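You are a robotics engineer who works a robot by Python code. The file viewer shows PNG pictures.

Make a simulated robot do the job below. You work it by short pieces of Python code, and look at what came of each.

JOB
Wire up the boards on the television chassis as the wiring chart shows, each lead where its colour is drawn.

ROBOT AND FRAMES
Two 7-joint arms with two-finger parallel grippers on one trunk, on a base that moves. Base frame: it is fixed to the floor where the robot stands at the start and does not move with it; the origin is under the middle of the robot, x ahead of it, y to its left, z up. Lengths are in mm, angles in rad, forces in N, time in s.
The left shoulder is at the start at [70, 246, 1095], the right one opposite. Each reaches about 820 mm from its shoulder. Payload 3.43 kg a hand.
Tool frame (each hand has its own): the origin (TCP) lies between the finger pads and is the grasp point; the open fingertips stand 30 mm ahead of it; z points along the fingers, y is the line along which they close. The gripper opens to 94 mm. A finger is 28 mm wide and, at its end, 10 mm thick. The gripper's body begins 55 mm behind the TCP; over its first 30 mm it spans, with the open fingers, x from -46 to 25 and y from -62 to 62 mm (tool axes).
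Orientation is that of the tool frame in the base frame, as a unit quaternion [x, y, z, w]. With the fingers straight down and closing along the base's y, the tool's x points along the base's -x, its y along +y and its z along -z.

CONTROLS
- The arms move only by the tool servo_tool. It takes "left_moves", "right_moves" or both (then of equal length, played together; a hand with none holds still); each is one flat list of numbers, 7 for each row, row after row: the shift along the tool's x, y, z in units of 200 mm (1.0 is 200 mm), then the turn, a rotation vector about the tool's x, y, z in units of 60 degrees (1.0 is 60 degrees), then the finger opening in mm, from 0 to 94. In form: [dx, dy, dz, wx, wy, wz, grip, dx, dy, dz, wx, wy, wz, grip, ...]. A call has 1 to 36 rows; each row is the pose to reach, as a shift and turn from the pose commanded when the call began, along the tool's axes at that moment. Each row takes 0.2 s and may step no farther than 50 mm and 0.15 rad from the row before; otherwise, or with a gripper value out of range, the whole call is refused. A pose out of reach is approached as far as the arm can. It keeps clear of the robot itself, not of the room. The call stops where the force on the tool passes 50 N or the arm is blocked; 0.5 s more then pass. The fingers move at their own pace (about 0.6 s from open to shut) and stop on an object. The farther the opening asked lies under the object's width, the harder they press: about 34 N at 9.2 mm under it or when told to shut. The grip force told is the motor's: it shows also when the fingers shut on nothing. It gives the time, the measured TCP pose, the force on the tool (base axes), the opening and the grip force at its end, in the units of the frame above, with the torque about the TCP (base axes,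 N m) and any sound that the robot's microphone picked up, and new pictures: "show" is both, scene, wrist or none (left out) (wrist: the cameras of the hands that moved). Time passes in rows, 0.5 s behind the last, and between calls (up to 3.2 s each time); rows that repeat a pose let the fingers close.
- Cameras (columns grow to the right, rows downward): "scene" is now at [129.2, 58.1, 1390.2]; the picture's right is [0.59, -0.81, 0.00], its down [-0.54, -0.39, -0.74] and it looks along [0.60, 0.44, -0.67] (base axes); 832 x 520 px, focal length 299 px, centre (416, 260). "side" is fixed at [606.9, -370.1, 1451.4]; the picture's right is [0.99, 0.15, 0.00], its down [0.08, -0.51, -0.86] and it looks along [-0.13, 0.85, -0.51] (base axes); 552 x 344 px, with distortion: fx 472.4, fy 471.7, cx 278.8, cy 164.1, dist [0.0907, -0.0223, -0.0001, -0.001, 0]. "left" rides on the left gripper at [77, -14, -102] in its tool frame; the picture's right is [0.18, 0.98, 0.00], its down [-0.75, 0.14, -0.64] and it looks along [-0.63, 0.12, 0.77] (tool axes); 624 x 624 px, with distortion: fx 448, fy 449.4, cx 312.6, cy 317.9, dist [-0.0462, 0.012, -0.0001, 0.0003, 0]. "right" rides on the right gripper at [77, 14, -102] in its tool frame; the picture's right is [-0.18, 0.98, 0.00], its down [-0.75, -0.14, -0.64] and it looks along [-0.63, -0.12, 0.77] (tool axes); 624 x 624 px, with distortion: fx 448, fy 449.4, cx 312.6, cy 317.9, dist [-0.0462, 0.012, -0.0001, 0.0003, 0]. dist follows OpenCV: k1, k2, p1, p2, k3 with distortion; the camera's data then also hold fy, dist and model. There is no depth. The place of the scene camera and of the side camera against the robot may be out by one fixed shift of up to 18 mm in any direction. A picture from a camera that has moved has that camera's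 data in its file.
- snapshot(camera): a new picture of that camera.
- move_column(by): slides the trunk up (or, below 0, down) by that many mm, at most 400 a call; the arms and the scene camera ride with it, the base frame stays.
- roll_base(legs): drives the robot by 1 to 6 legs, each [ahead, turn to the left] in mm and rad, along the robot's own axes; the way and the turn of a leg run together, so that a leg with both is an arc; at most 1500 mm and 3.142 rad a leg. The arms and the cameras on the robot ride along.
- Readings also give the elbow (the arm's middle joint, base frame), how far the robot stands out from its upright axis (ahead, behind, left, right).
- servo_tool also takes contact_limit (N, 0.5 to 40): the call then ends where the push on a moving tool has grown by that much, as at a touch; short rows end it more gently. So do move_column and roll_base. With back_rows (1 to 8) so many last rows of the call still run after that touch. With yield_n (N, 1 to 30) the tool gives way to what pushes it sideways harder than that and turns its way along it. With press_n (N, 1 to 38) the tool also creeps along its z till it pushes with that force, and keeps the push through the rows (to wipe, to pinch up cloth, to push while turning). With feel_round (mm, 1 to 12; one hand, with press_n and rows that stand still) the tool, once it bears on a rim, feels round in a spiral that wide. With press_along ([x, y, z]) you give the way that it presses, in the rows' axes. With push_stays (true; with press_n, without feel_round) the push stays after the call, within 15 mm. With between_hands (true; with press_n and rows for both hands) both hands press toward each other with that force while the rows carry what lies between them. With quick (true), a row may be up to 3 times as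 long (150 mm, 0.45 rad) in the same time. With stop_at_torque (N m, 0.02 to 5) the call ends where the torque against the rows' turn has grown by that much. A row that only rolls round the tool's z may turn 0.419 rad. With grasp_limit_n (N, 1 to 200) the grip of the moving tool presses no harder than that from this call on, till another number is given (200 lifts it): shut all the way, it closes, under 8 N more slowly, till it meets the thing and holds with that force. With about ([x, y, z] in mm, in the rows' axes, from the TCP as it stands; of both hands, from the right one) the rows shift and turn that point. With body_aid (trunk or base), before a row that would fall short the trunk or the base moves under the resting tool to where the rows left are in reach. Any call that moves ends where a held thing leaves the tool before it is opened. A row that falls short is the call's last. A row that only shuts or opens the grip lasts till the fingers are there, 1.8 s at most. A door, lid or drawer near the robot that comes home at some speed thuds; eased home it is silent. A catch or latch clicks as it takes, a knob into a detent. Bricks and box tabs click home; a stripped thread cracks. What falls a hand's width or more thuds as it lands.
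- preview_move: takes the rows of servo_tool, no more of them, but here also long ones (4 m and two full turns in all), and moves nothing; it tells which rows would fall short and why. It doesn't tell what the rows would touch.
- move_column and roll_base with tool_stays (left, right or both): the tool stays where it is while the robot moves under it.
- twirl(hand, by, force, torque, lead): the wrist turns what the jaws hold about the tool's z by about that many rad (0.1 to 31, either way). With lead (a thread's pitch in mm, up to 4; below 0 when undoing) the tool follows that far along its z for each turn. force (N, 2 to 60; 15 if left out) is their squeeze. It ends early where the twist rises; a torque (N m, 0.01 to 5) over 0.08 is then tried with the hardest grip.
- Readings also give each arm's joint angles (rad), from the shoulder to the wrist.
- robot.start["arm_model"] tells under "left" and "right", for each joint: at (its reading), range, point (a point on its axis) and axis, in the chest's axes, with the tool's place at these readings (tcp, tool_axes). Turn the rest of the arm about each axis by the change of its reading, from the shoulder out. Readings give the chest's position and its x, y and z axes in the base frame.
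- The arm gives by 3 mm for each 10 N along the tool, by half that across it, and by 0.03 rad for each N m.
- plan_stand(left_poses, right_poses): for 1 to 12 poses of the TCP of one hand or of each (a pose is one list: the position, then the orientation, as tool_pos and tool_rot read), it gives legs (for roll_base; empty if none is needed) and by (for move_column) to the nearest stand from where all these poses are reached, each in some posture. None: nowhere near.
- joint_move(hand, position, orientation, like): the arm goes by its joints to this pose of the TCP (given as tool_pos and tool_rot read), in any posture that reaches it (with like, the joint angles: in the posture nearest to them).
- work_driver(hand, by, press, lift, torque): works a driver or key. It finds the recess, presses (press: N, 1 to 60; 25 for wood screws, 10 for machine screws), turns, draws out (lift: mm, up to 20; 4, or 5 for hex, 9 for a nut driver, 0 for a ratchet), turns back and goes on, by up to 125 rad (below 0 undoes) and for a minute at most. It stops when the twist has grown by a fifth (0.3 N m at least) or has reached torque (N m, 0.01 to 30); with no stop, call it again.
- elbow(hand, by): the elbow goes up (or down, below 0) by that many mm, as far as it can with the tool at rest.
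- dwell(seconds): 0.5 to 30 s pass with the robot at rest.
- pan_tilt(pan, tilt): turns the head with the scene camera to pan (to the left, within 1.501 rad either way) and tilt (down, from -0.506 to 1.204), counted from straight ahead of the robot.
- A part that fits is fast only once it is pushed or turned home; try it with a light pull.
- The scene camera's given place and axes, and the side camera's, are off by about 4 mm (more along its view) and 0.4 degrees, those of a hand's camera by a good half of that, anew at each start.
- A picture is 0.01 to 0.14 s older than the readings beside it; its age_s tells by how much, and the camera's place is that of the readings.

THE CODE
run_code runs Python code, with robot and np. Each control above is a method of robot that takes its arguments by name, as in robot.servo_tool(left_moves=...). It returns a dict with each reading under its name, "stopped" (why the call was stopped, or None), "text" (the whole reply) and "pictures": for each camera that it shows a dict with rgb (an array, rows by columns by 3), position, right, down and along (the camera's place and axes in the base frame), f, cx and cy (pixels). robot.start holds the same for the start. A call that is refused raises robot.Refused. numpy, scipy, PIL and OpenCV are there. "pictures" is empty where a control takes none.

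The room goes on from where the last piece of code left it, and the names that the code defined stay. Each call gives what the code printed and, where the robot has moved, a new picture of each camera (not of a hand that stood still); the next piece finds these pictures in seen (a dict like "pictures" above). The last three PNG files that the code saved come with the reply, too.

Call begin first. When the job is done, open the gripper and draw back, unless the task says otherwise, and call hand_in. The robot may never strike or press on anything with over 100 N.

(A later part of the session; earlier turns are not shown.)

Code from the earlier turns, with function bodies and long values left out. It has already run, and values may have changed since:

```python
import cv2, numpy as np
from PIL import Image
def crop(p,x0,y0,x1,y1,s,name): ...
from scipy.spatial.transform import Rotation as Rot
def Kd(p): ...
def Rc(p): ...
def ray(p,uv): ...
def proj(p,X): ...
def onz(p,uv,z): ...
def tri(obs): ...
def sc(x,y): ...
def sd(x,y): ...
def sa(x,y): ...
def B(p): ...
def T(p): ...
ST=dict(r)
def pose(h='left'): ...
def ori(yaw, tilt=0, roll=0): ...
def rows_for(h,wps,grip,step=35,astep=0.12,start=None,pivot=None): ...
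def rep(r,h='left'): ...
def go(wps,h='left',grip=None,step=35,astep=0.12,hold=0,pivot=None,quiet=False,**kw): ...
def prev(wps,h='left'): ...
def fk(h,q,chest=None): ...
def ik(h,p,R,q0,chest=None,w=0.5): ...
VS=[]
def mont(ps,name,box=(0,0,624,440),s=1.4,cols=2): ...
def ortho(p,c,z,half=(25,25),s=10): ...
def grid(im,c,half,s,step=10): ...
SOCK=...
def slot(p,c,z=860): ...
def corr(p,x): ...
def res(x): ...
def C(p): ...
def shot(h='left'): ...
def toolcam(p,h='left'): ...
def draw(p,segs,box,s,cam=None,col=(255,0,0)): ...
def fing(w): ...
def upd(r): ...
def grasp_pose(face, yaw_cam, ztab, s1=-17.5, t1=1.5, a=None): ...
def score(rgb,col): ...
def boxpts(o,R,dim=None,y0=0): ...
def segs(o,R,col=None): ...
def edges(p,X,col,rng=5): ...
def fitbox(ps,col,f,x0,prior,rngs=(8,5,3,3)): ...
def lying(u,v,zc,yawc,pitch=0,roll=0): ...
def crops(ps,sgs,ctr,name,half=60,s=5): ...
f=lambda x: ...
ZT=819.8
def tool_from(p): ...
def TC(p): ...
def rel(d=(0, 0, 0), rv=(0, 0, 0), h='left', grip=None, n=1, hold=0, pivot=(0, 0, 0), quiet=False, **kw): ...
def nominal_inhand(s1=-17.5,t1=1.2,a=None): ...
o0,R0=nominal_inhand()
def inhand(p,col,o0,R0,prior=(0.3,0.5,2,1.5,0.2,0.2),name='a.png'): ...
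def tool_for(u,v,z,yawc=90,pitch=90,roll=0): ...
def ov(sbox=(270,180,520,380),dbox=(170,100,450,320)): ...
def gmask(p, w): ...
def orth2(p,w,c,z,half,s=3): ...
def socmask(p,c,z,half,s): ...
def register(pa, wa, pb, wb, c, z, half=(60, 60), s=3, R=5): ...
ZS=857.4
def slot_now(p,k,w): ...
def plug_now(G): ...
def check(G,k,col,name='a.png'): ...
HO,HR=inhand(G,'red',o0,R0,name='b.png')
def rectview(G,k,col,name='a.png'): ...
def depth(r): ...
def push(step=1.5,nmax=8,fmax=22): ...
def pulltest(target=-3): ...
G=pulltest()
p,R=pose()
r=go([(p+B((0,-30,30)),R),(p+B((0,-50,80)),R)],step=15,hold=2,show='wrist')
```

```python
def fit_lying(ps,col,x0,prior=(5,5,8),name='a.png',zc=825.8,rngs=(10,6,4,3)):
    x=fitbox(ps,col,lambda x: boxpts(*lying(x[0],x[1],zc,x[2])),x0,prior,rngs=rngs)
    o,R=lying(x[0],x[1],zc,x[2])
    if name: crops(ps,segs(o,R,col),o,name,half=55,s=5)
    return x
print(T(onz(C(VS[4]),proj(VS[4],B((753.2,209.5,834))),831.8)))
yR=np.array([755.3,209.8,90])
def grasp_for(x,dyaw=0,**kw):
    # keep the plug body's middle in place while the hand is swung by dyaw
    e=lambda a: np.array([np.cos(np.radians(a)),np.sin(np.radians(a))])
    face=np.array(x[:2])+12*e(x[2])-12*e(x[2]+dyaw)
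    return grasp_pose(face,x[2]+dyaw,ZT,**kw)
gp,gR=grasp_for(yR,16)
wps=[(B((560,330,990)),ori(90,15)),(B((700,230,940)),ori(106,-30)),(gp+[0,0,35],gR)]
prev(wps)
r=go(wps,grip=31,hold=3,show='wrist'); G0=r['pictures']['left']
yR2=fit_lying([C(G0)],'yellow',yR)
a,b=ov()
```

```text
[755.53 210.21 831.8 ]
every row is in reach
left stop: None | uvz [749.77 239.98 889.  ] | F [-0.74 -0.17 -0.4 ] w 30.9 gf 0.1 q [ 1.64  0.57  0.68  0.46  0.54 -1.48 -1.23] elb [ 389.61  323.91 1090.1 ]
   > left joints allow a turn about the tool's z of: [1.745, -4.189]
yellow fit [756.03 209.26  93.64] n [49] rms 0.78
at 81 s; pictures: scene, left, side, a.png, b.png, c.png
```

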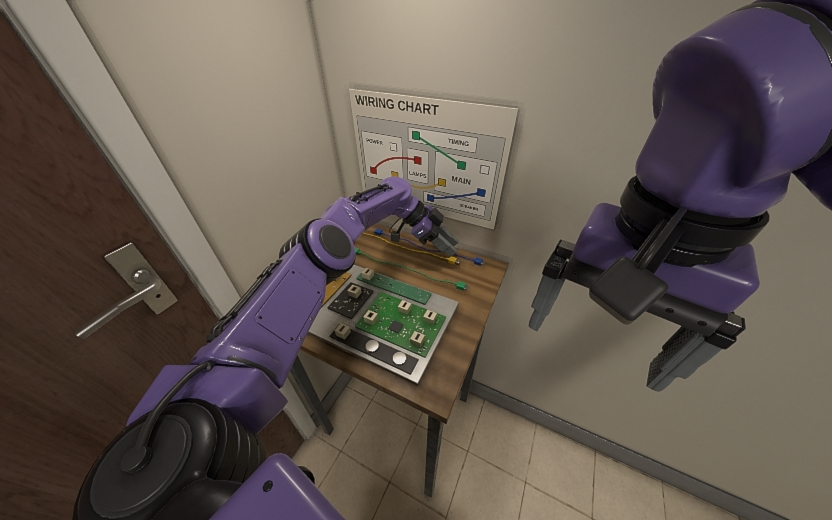

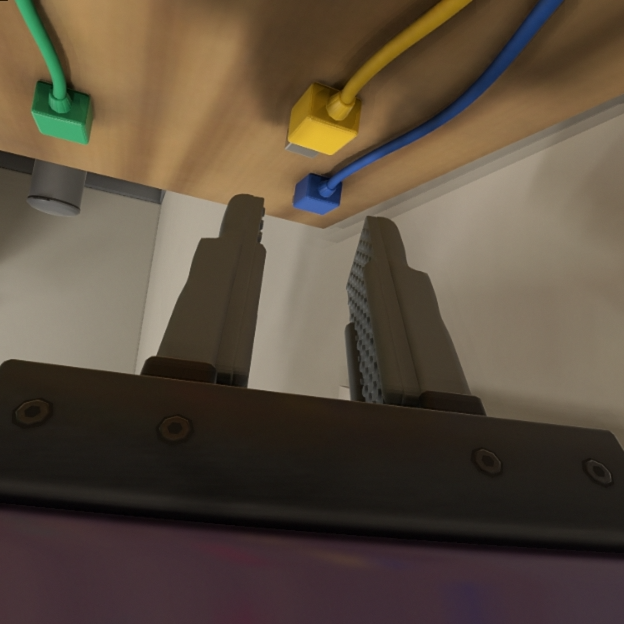

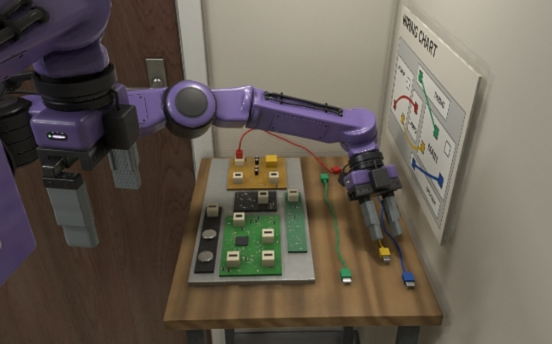

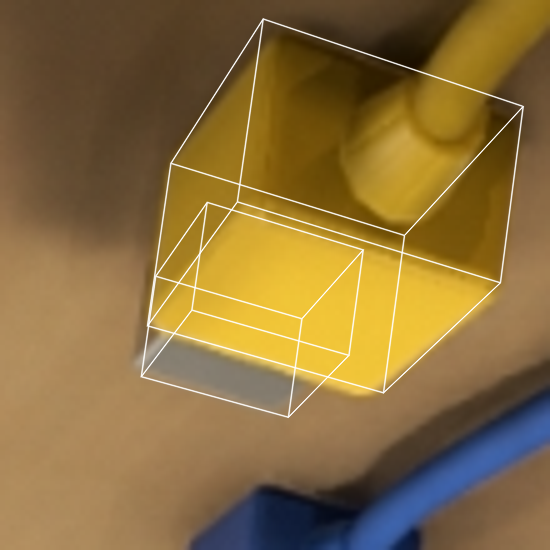

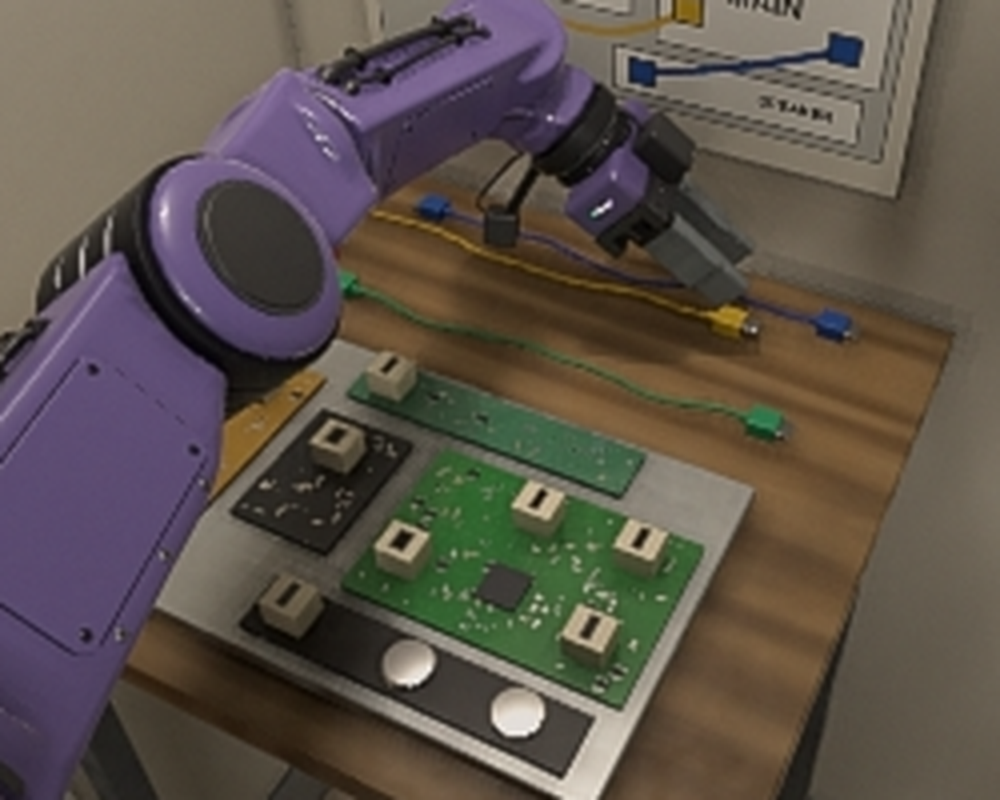

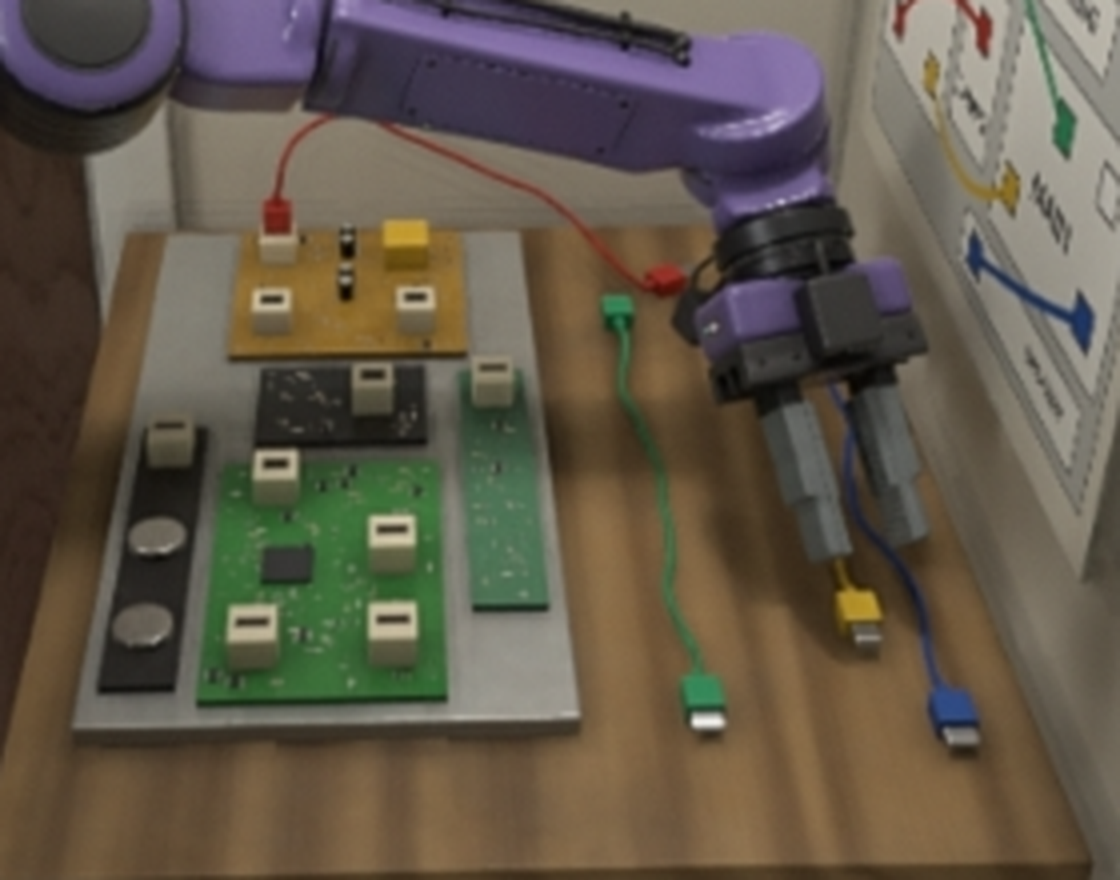

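```python
def est(G):
    p,R=tool_from(G); return (p+pose()[0])/2,R
def descend(gp,G):
    p,R=est(G); d=T(gp-p); print('corr',d)
    r=rel((d[0],d[1],d[2]+5),n=max(2,int(abs(d[2])/6)),contact_limit=4,quiet=True)
    if r['stopped']: rep(r); return shot()
    r=rel((0,0,-10),n=10,contact_limit=2.5,quiet=True)
    p,R=pose(); print(r['stopped'],'corner',T(p+R@[14,0,30]))
    r=rel((0,0,1.3),hold=2,show='wrist'); return r['pictures']['left']
gp,gR=grasp_for((755.0,209.8,90),16)
G1=descend(gp,G0); print(T(est(G1)[0]),T(gp))
```

```text
corr [  0.28  -0.82 -36.85]
stopped in row 8 (left hand): the force on the tool changed by as much as was asked; the commanded pose now lies on the row's line, as far along as the tool got corner [753.41 228.51 820.12]
left stop: None | uvz [750.5  237.21 851.1 ] | F [ 0.46 -0.28  0.4 ] w 30.9 gf 0.1 q [ 1.46  0.49  0.81  0.22  0.53 -1.56 -1.22] elb [ 389.51  301.07 1044.3 ]
   > left joints allow a turn about the tool's z of: [1.745, -4.189]
[750.16 237.56 850.62] [750.07 239.   852.  ]
at 86 s; pictures: scene, left, side
```

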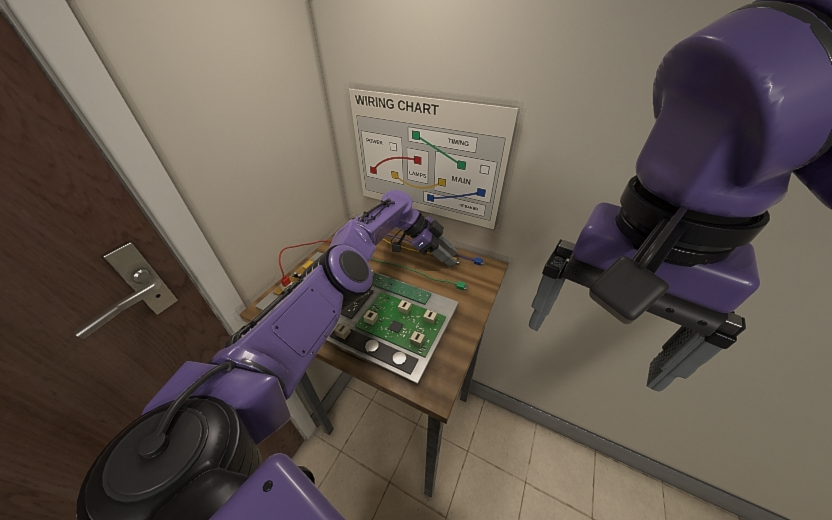

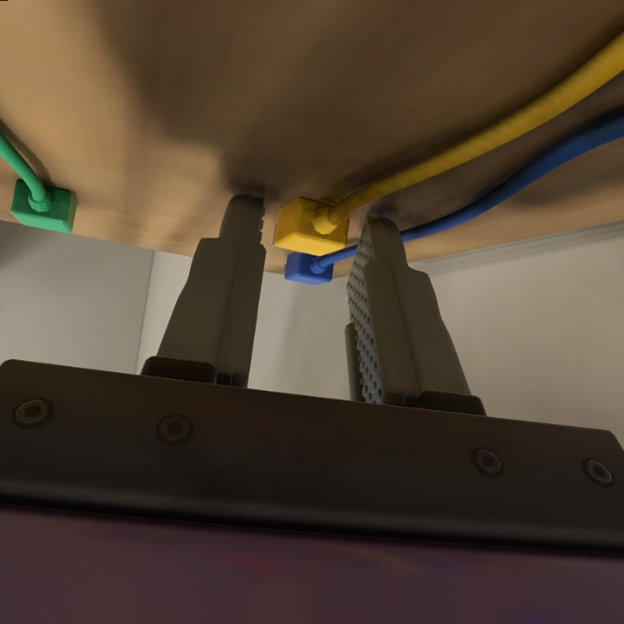

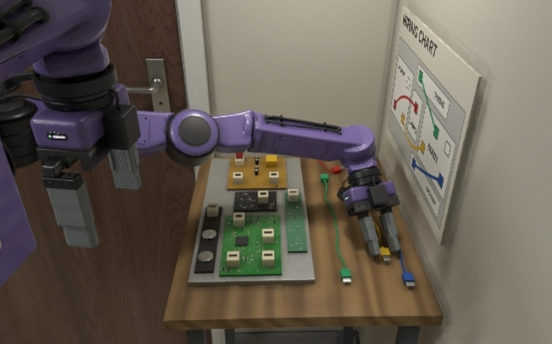

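```python
r=rel((0,0.8,0.3),quiet=True)
r=rel(grip=0,hold=5,show='wrist'); G=r['pictures']['left']
r=rel((-15,-10,35),n=5,hold=2,show='wrist'); G=r['pictures']['left']
HO,HR=inhand(G,'yellow',o0,R0,name='a.png')
```

```text
left stop: None | uvz [750.9  238.86 851.7 ] | F [-0.93 -1.26  1.2 ] w 16.9 gf 34.5 q [ 1.46  0.49  0.81  0.22  0.53 -1.57 -1.22] elb [ 390.56  298.45 1045.7 ]
   > left joints allow a turn about the tool's z of: [1.745, -4.189]
left stop: None | uvz [737.68 227.91 887.1 ] | F [ 0.08 -0.12  0.  ] w 17.0 gf 33.8 q [ 1.77  0.64  0.61  0.71  0.49 -1.32 -1.29] elb [ 379.12  343.75 1119.7 ]
   > left joints allow a turn about the tool's z of: [1.92, -4.363]
yellow fit [-0.15 -0.45  1.24  0.06 -0.02  0.04] n [21] rms 0.98
at 89 s; pictures: scene, left, side, a.png
```

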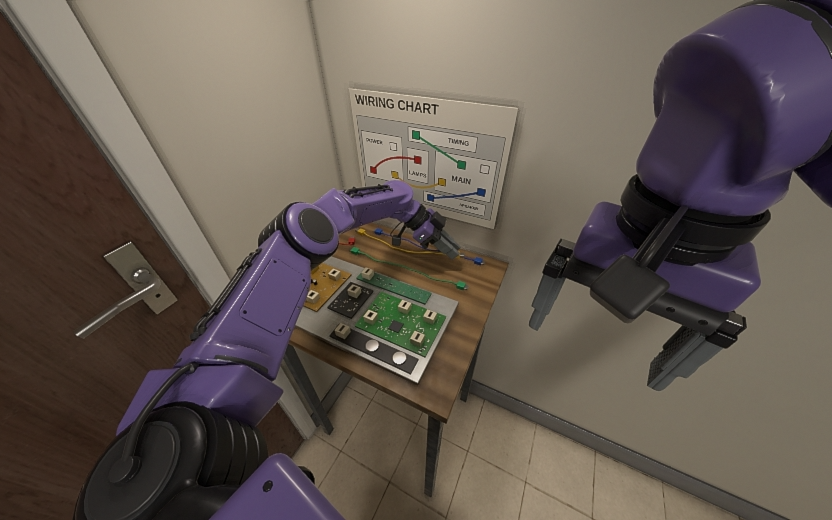

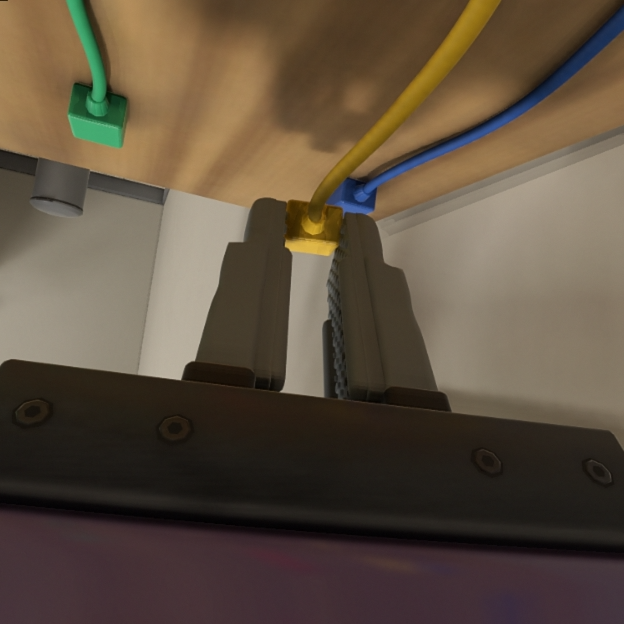

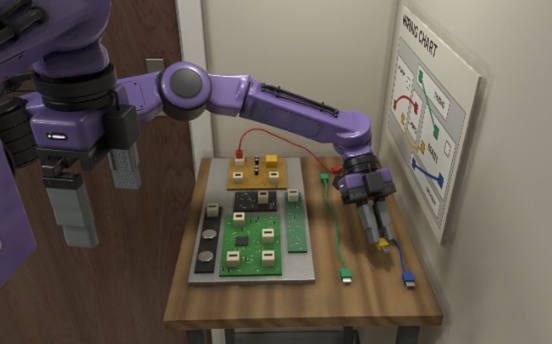

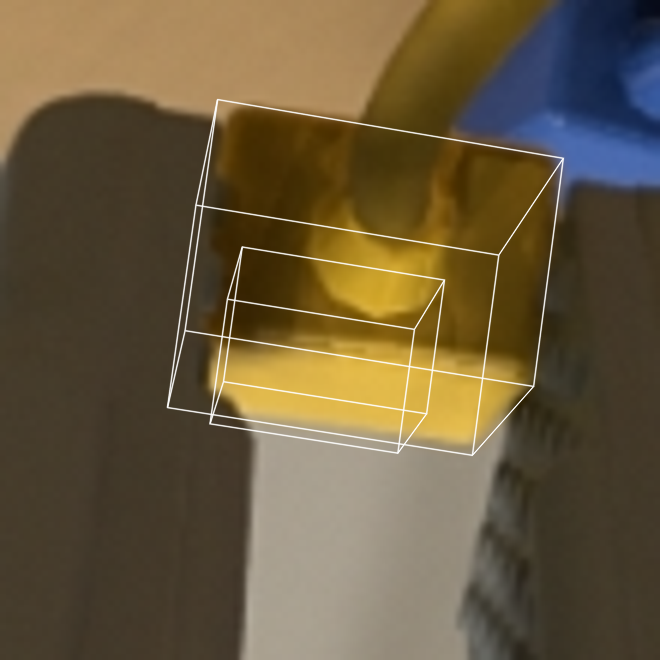

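```python
wps=[tool_for(715,150,870,95,5),tool_for(700,105,880,88,10)]
prev(wps)
r=go(wps,step=15,astep=0.08,hold=1,pivot=HO,show='wrist')
a,b=ov(); 
```

```text
every row is in reach
left stop: None | uvz [701.55 132.66 908.7 ] | F [ 0.48  0.42 -0.1 ] w 17.0 gf 34.1 q [ 1.91  0.47  0.56  0.85  0.36 -1.38 -1.25] elb [ 386.88  301.74 1155.1 ]
   > left joints allow a turn about the tool's z of: [1.92, -4.363]
at 92 s; pictures: scene, left, side, b.png, c.png
```

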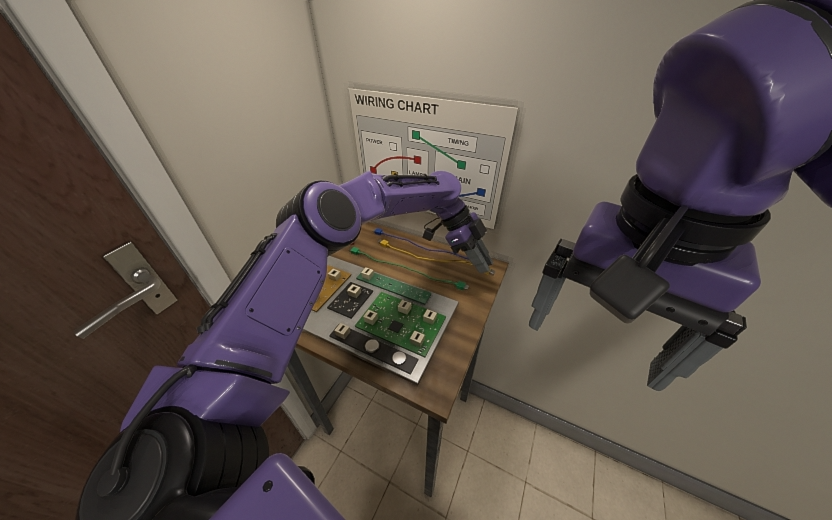

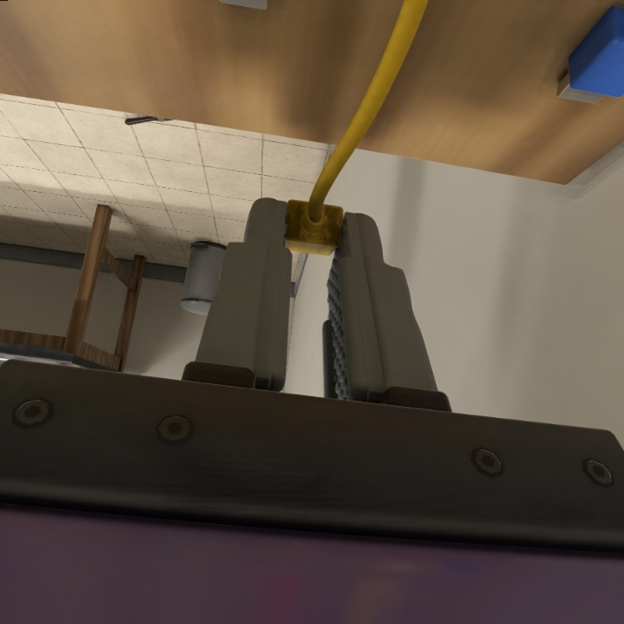

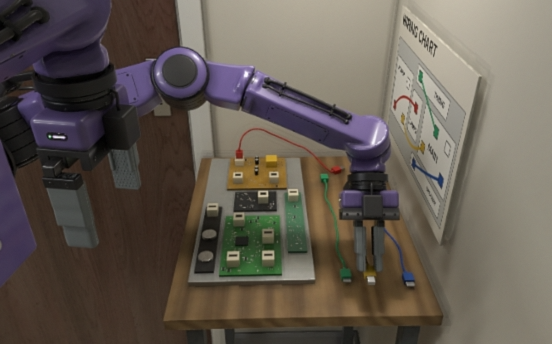

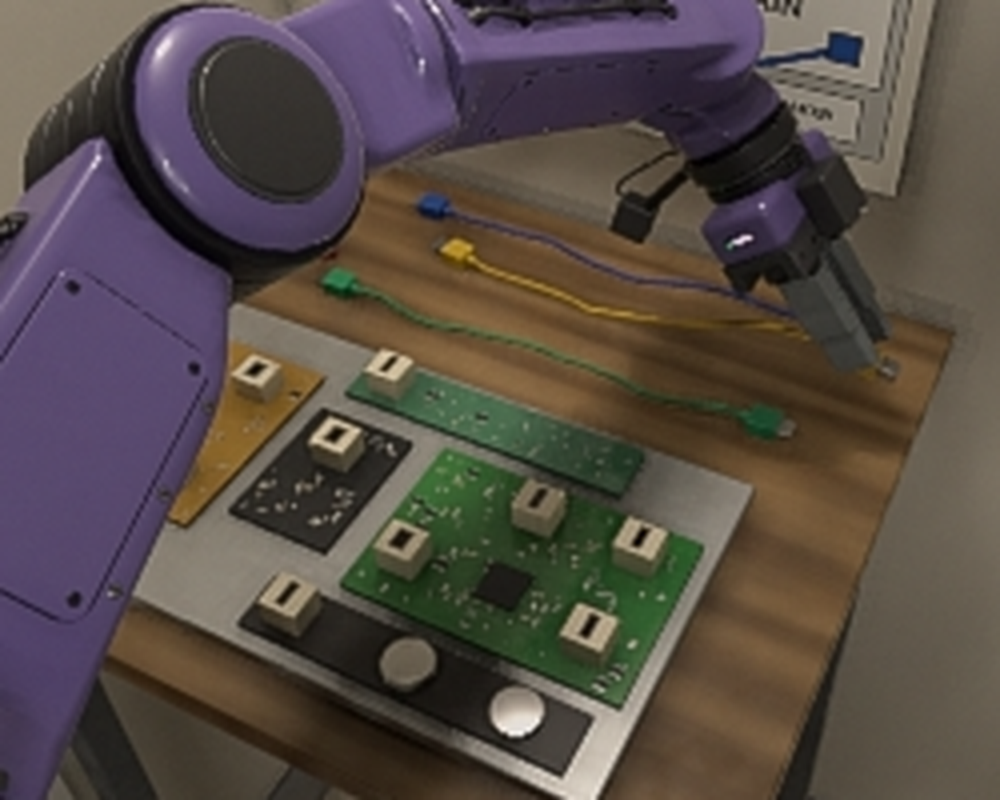

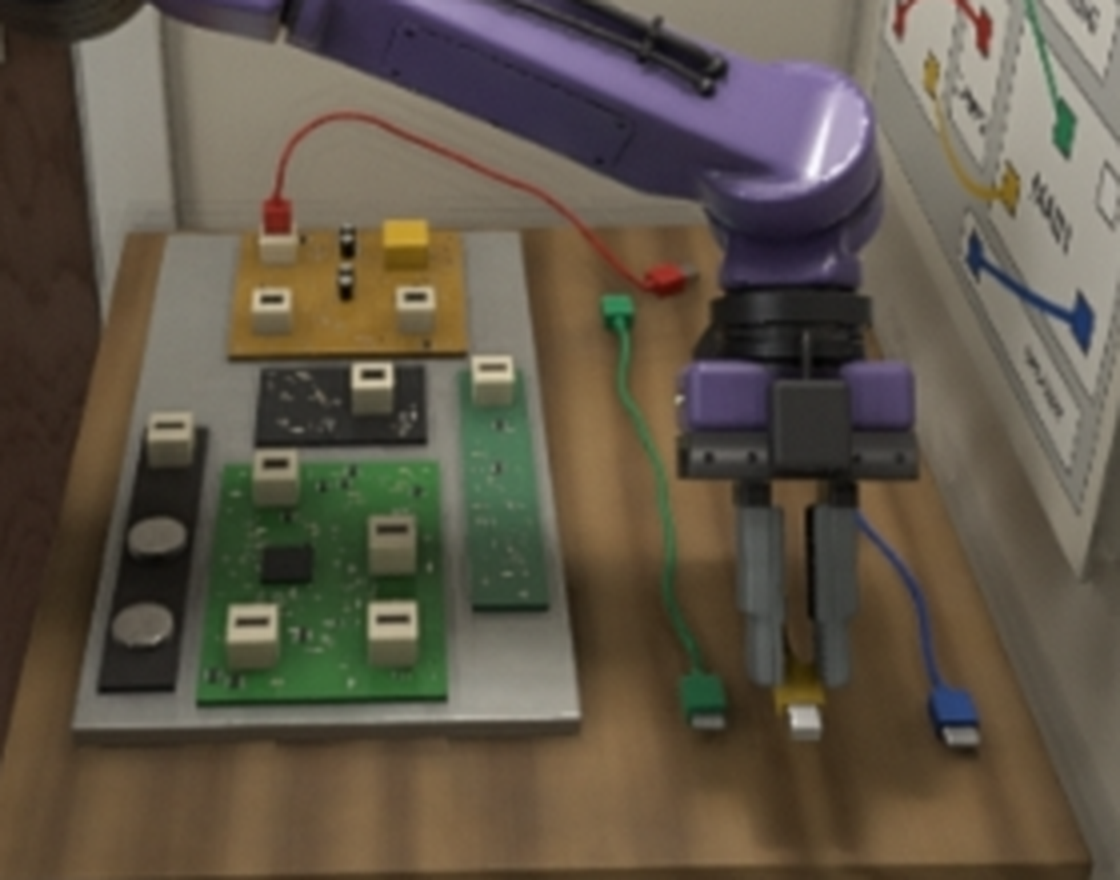

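```python
print(T(onz(a,(270+457/4,180+251/4),828)))
HO,HR=inhand(shot(),'yellow',o0,R0,name=None)
su,sv=SOCK['pw_yel']
wps=[tool_for(650,170,905,90,50),tool_for(570,240,910,90,90),tool_for(500,340,905)]
r=go(wps,step=18,astep=0.1,pivot=HO,quiet=True)
r=go([tool_for(468,410,900),tool_for(su,sv,880)],step=15,hold=3,pivot=HO,show='wrist'); G=r['pictures']['left']
inhand(G,'yellow',o0,R0,name='b.png'); rectview(G,'pw_yel','yellow')
crop(shot('side'),170,100,450,320,4,'c.png')
```

```text
[728.44 431.34 828.  ]
yellow fit [-0.32 -0.19  1.43  0.09  0.02  0.04] n [19] rms 0.79
left stop: None | uvz [460.58 445.46 908.5 ] | F [ 0.8  -0.65 -0.1 ] w 17.0 gf 33.6 q [ 2.58  0.05 -0.43  2.11 -0.91 -0.72 -0.63] elb [ 288.05  224.55 1328.1 ]
   > left joints allow a turn about the tool's z of: [2.793, -2.094]
yellow fit [-0.24 -0.12  1.13  0.24  0.01  0.02] n [8] rms 0.99
tip [458.99 469.15 867.35]
at 101 s; pictures: scene, left, side, b.png, a.png, c.png
```

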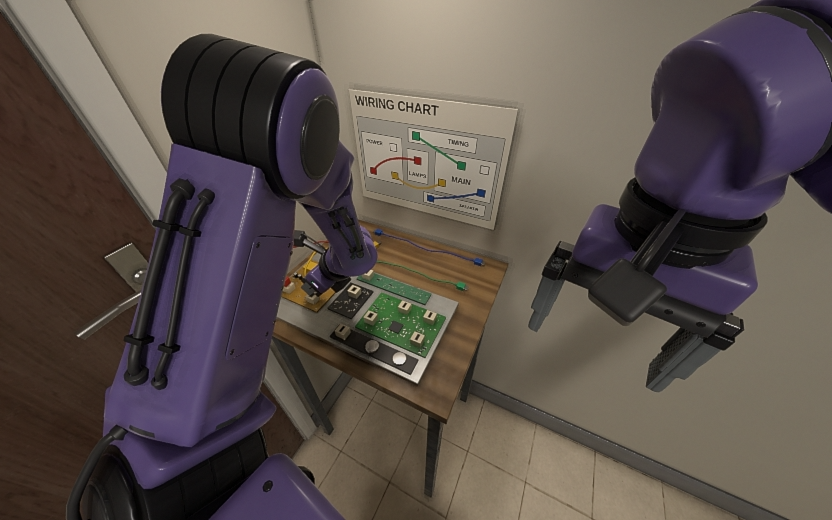

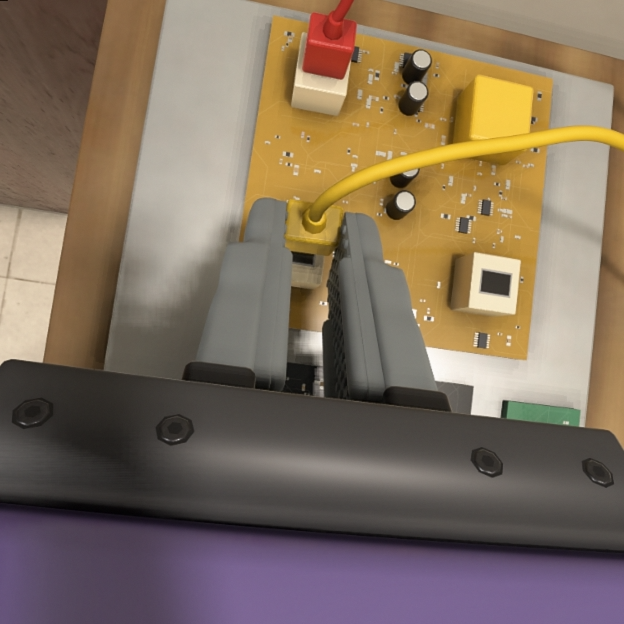

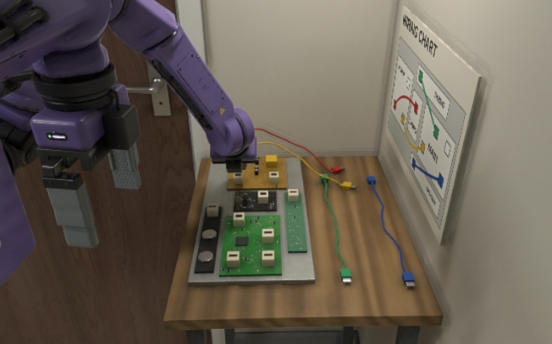

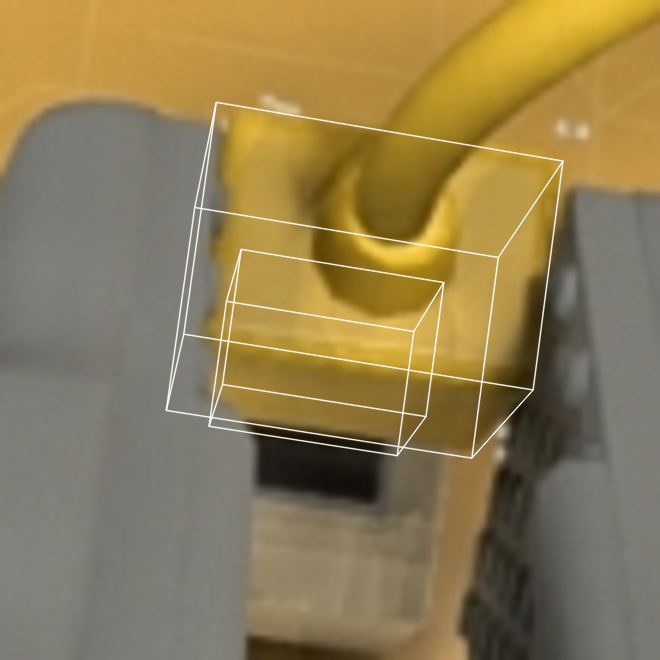

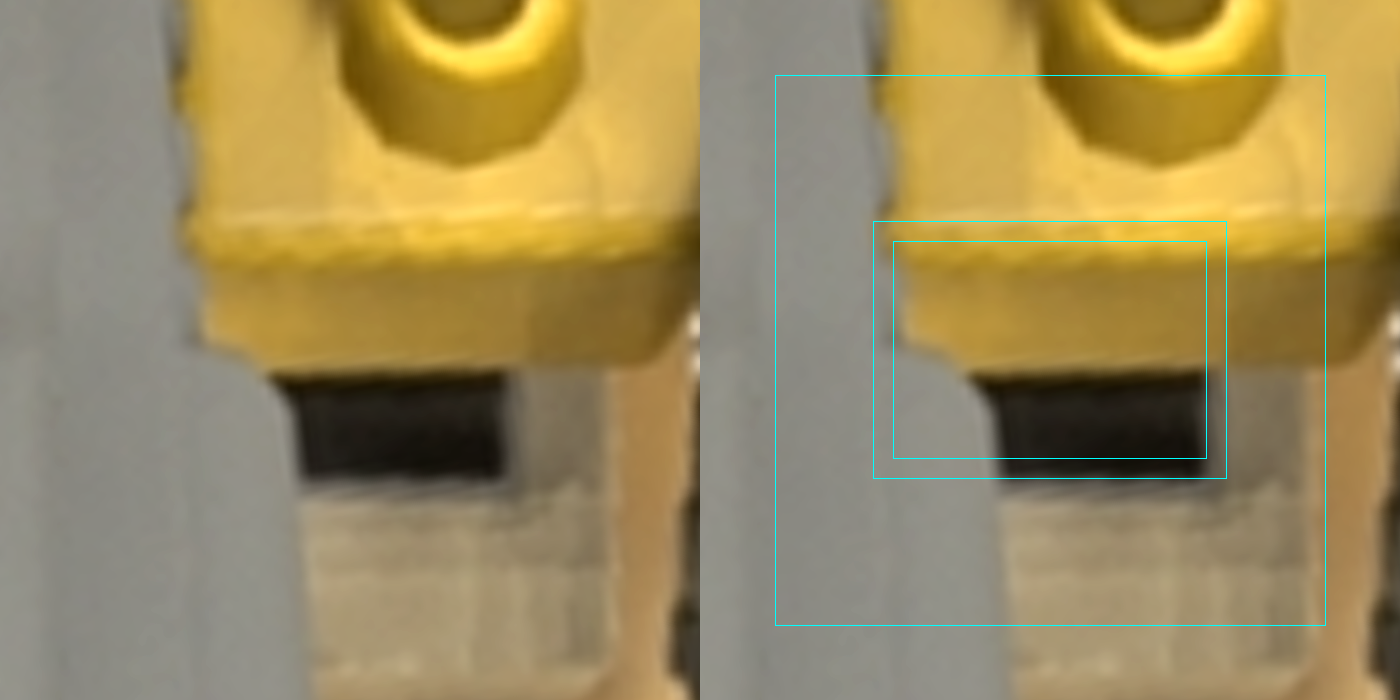

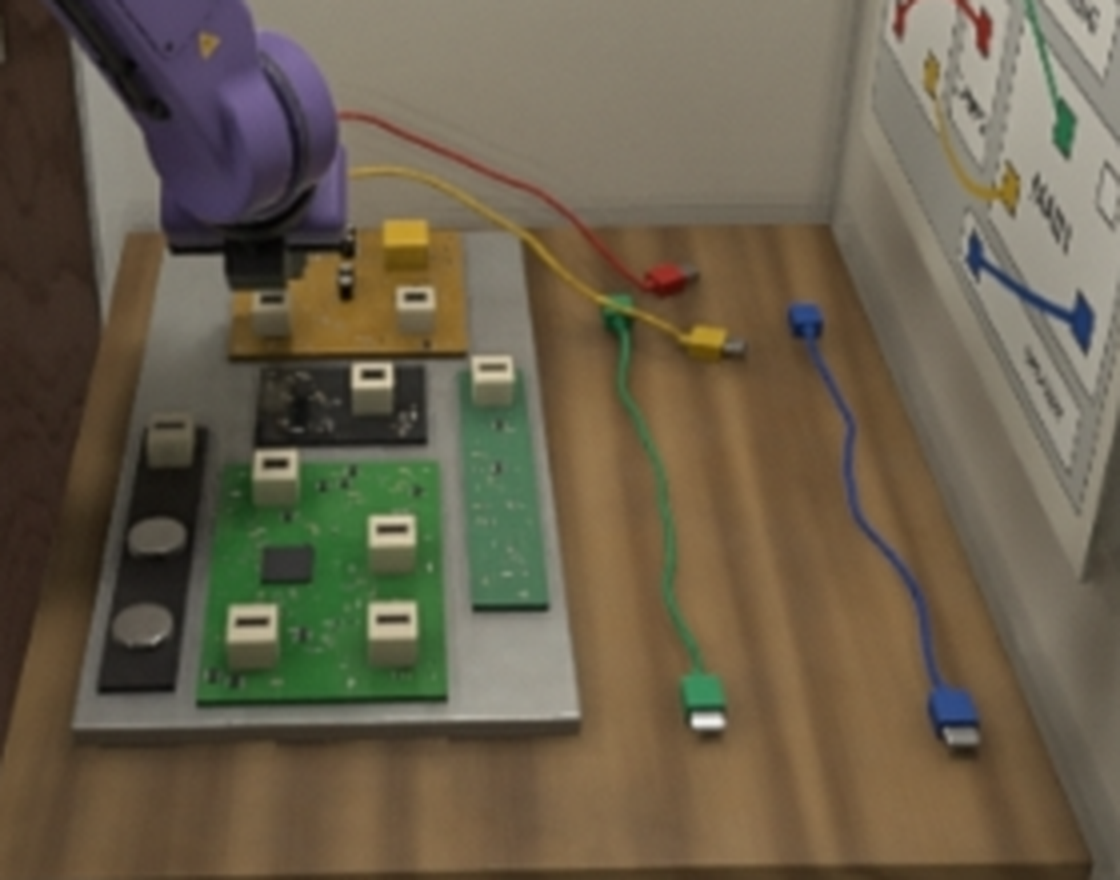

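```python
HO=HO+HR@[0,0,-0.3]; HR=HR@Rot.from_euler('x',2,degrees=True).as_matrix()
TIP=HO-13*HR[:,1]
r=rel((0,-1.5,-6.5),rv=(-2,0,0),pivot=TIP,n=3,hold=4,show='wrist'); G=r['pictures']['left']
print(plug_now(G)[1]*57.3)
rectview(G,'pw_yel','yellow'); crops([TC(G)],segs(HO,HR),HO,'b.png',half=55,s=6)
```

```text
left stop: None | uvz [460.08 445.55 902.9 ] | F [ 0.49 -0.09  0.8 ] w 17.0 gf 34.3 q [ 2.58  0.08 -0.43  2.11 -0.91 -0.7  -0.65] elb [ 294.04  234.86 1326.4 ]
   > left joints allow a turn about the tool's z of: [2.793, -2.443]
[[ 57.3   -0.2    0.07]
 [  0.07  -0.07 -57.3 ]
 [  0.2   57.3   -0.07]]
tip [458.97 469.2  859.42]
at 102 s; pictures: scene, left, side, a.png, b.png
```

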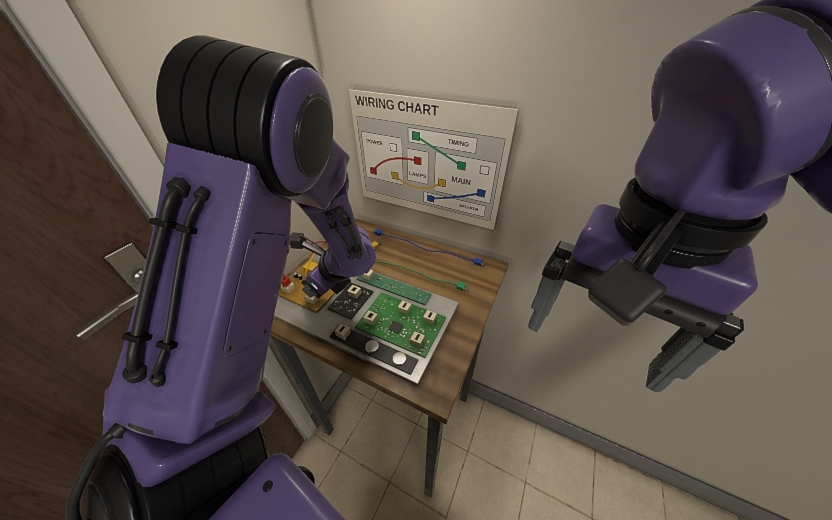

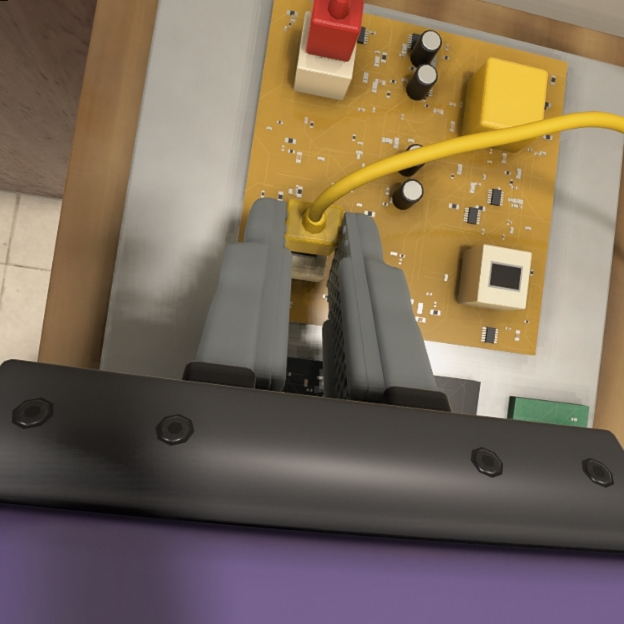

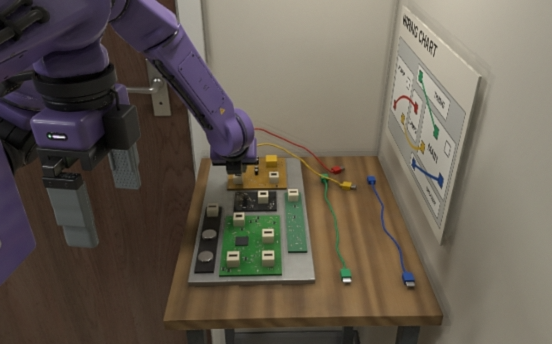

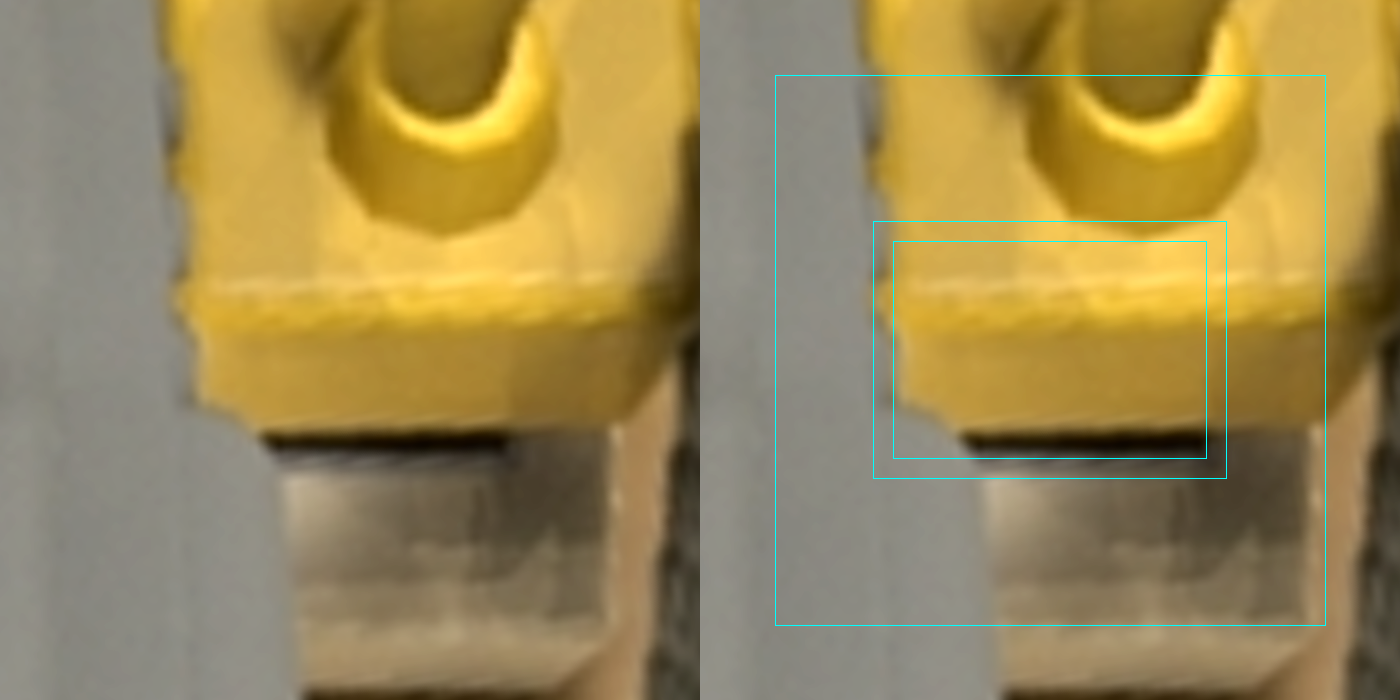

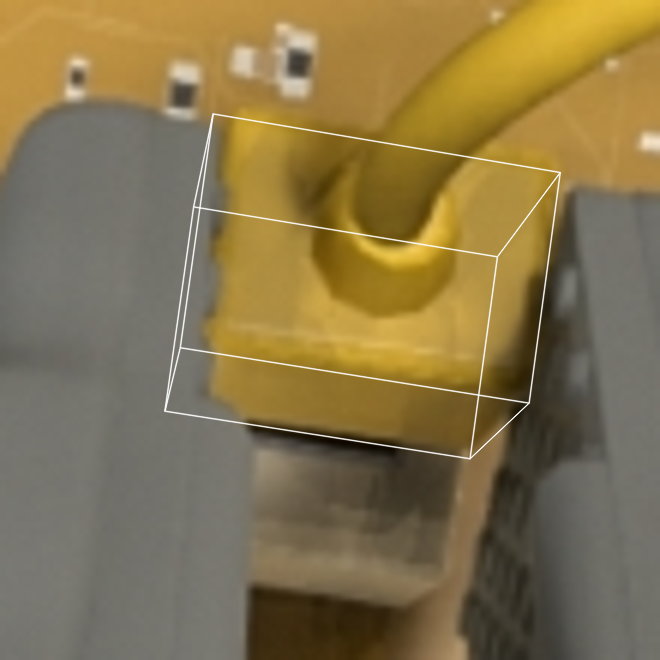

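```python
r=rel((-0.3,-0.1,0),quiet=True)
r=rel((0,0,-15),n=15,contact_limit=6,show='wrist'); G=depth(r)
hh=plug_now(G)[0][2]-ZS
if hh<8:
    G=push(step=2,nmax=7,fmax=17)
```

```text
left stop: stopped in row 12 (left hand): the force on the tool changed by as much as was asked; the commanded pose now lies on the row's line, as far along as the tool got | uvz [459.4  444.56 895.2 ] | F [-1.26  0.93  0.7 ] w 17.0 gf 33.8 q [ 2.54  0.07 -0.43  2.1  -0.92 -0.69 -0.62] elb [ 297.68  227.31 1320.6 ]
   > left joints allow a turn about the tool's z of: [2.793, -2.443]
   > stopped in row 12 (left hand): the force on the tool changed by as much as was asked; the commanded pose now lies on the row's line, as far along as the tool got
  face above socket: cam 5.8  reading 7.0 torque [0.06 0.09 0.07]
0 F [-3.7   2.59  6.  ] None []  face above socket: cam 5.7  reading 6.9 torque [0.23 0.09 0.03]
1 F [-2.68  2.61  9.3 ] None []  face above socket: cam 5.5  reading 4.9 torque [0.36 0.13 0.08]
2 F [-2.9   2.55 11.  ] None []  face above socket: cam 4.9  reading 3.0 torque [0.42 0.08 0.03]
3 F [-2.48  3.18  9.  ] None []  face above socket: cam 2.1  reading 1.7 torque [0.36 0.06 0.06]
4 F [-0.6   3.46 10.1 ] None ['heard: snap']  face above socket: cam 1.1  reading -0.0 torque [0.42 0.07 0.07]
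5 F [-1.38  4.21 15.7 ] None []  face above socket: cam 0.8  reading -0.1 torque [0.52 0.06 0.04]
6 F [-1.68  2.53 21.4 ] None []  face above socket: cam 1.0  reading -0.2 torque [0.6  0.14 0.06]
at 110 s; pictures: scene, left, side
```

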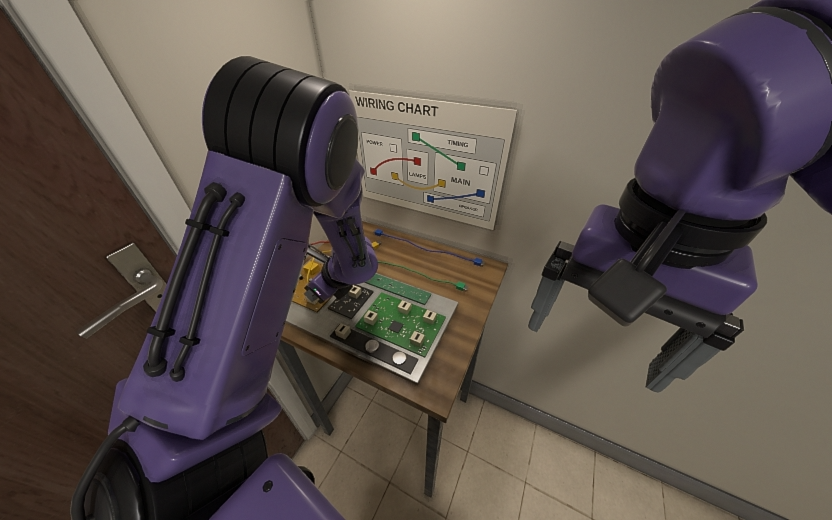

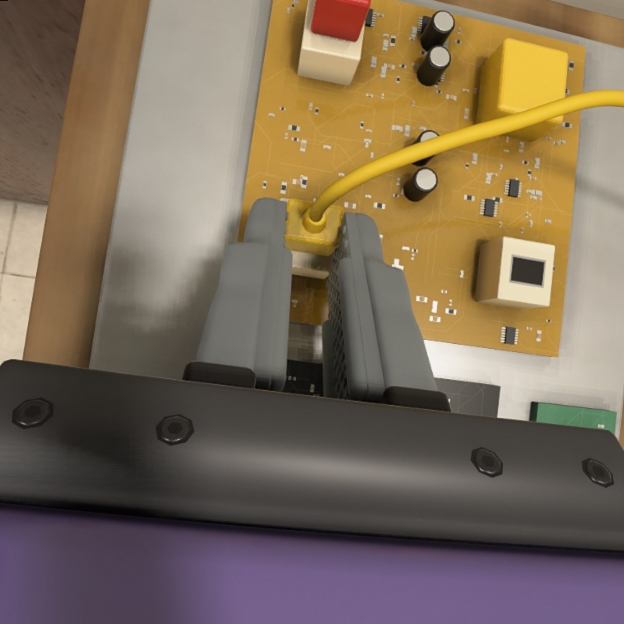

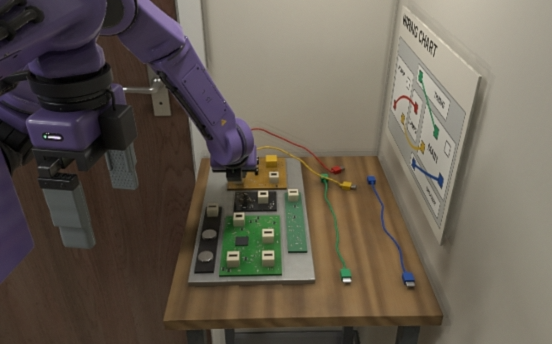

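```python
G=pulltest()
r=rel(grip=36,hold=4,quiet=True)
p,R=pose()
r=go([(p+B((0,-30,30)),R),(p+B((0,-70,80)),R)],step=15,hold=1,quiet=True)
r=go([(B((600,370,970)),ori(90,35)),(B((700,400,930)),ori(90,35))],grip=80,hold=3,show='wrist'); G0=r['pictures']['left']
r=go([(B((640,400,990)),ori(90,35))],hold=3,show='wrist'); G1=r['pictures']['left']
Image.fromarray(grid(ortho(C(G0),(710,490),831.8,(90,80),7),(710,490),(90,80),7)).save('a.png')
```

```text
pull F [-0.66  2.56 11.5 ] []  face above socket: cam 2.3  reading -0.2 torque [0.45 0.12 0.04]
pull F [-1.26  2.05  1.2 ] []  face above socket: cam 0.7  reading -0.2 torque [0.22 0.14 0.05]
pull F [-1.38  1.97 -1.7 ] []  face above socket: cam 0.3  reading -0.1 torque [0.08 0.11 0.03]
pull F [-2.3   1.32 -4.8 ] []  face above socket: cam 0.5  reading -0.3 torque [-0.04  0.13  0.04]
relax F [-1.25  1.54 -1.4 ]  face above socket: cam 0.4  reading -0.3 torque [0.02 0.1  0.03]
left stop: None | uvz [699.98 398.64 929.8 ] | F [0.22 0.67 0.3 ] w 80.2 gf 0.0 q [ 2.04  0.26 -0.09  0.88 -0.31 -1.4  -0.99] elb [ 384.2   260.37 1195.6 ]
   > left joints allow a turn about the tool's z of: [2.269, -4.363]
left stop: None | uvz [638.03 397.57 987.8 ] | F [0.41 0.03 0.2 ] w 80.2 gf 0.0 q [ 2.4   0.23 -0.18  1.31 -0.38 -1.31 -0.95] elb [ 334.08  262.38 1284.4 ]
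   > left joints allow a turn about the tool's z of: [2.443, -4.712]
at 121 s; pictures: scene, left, side, a.png
```

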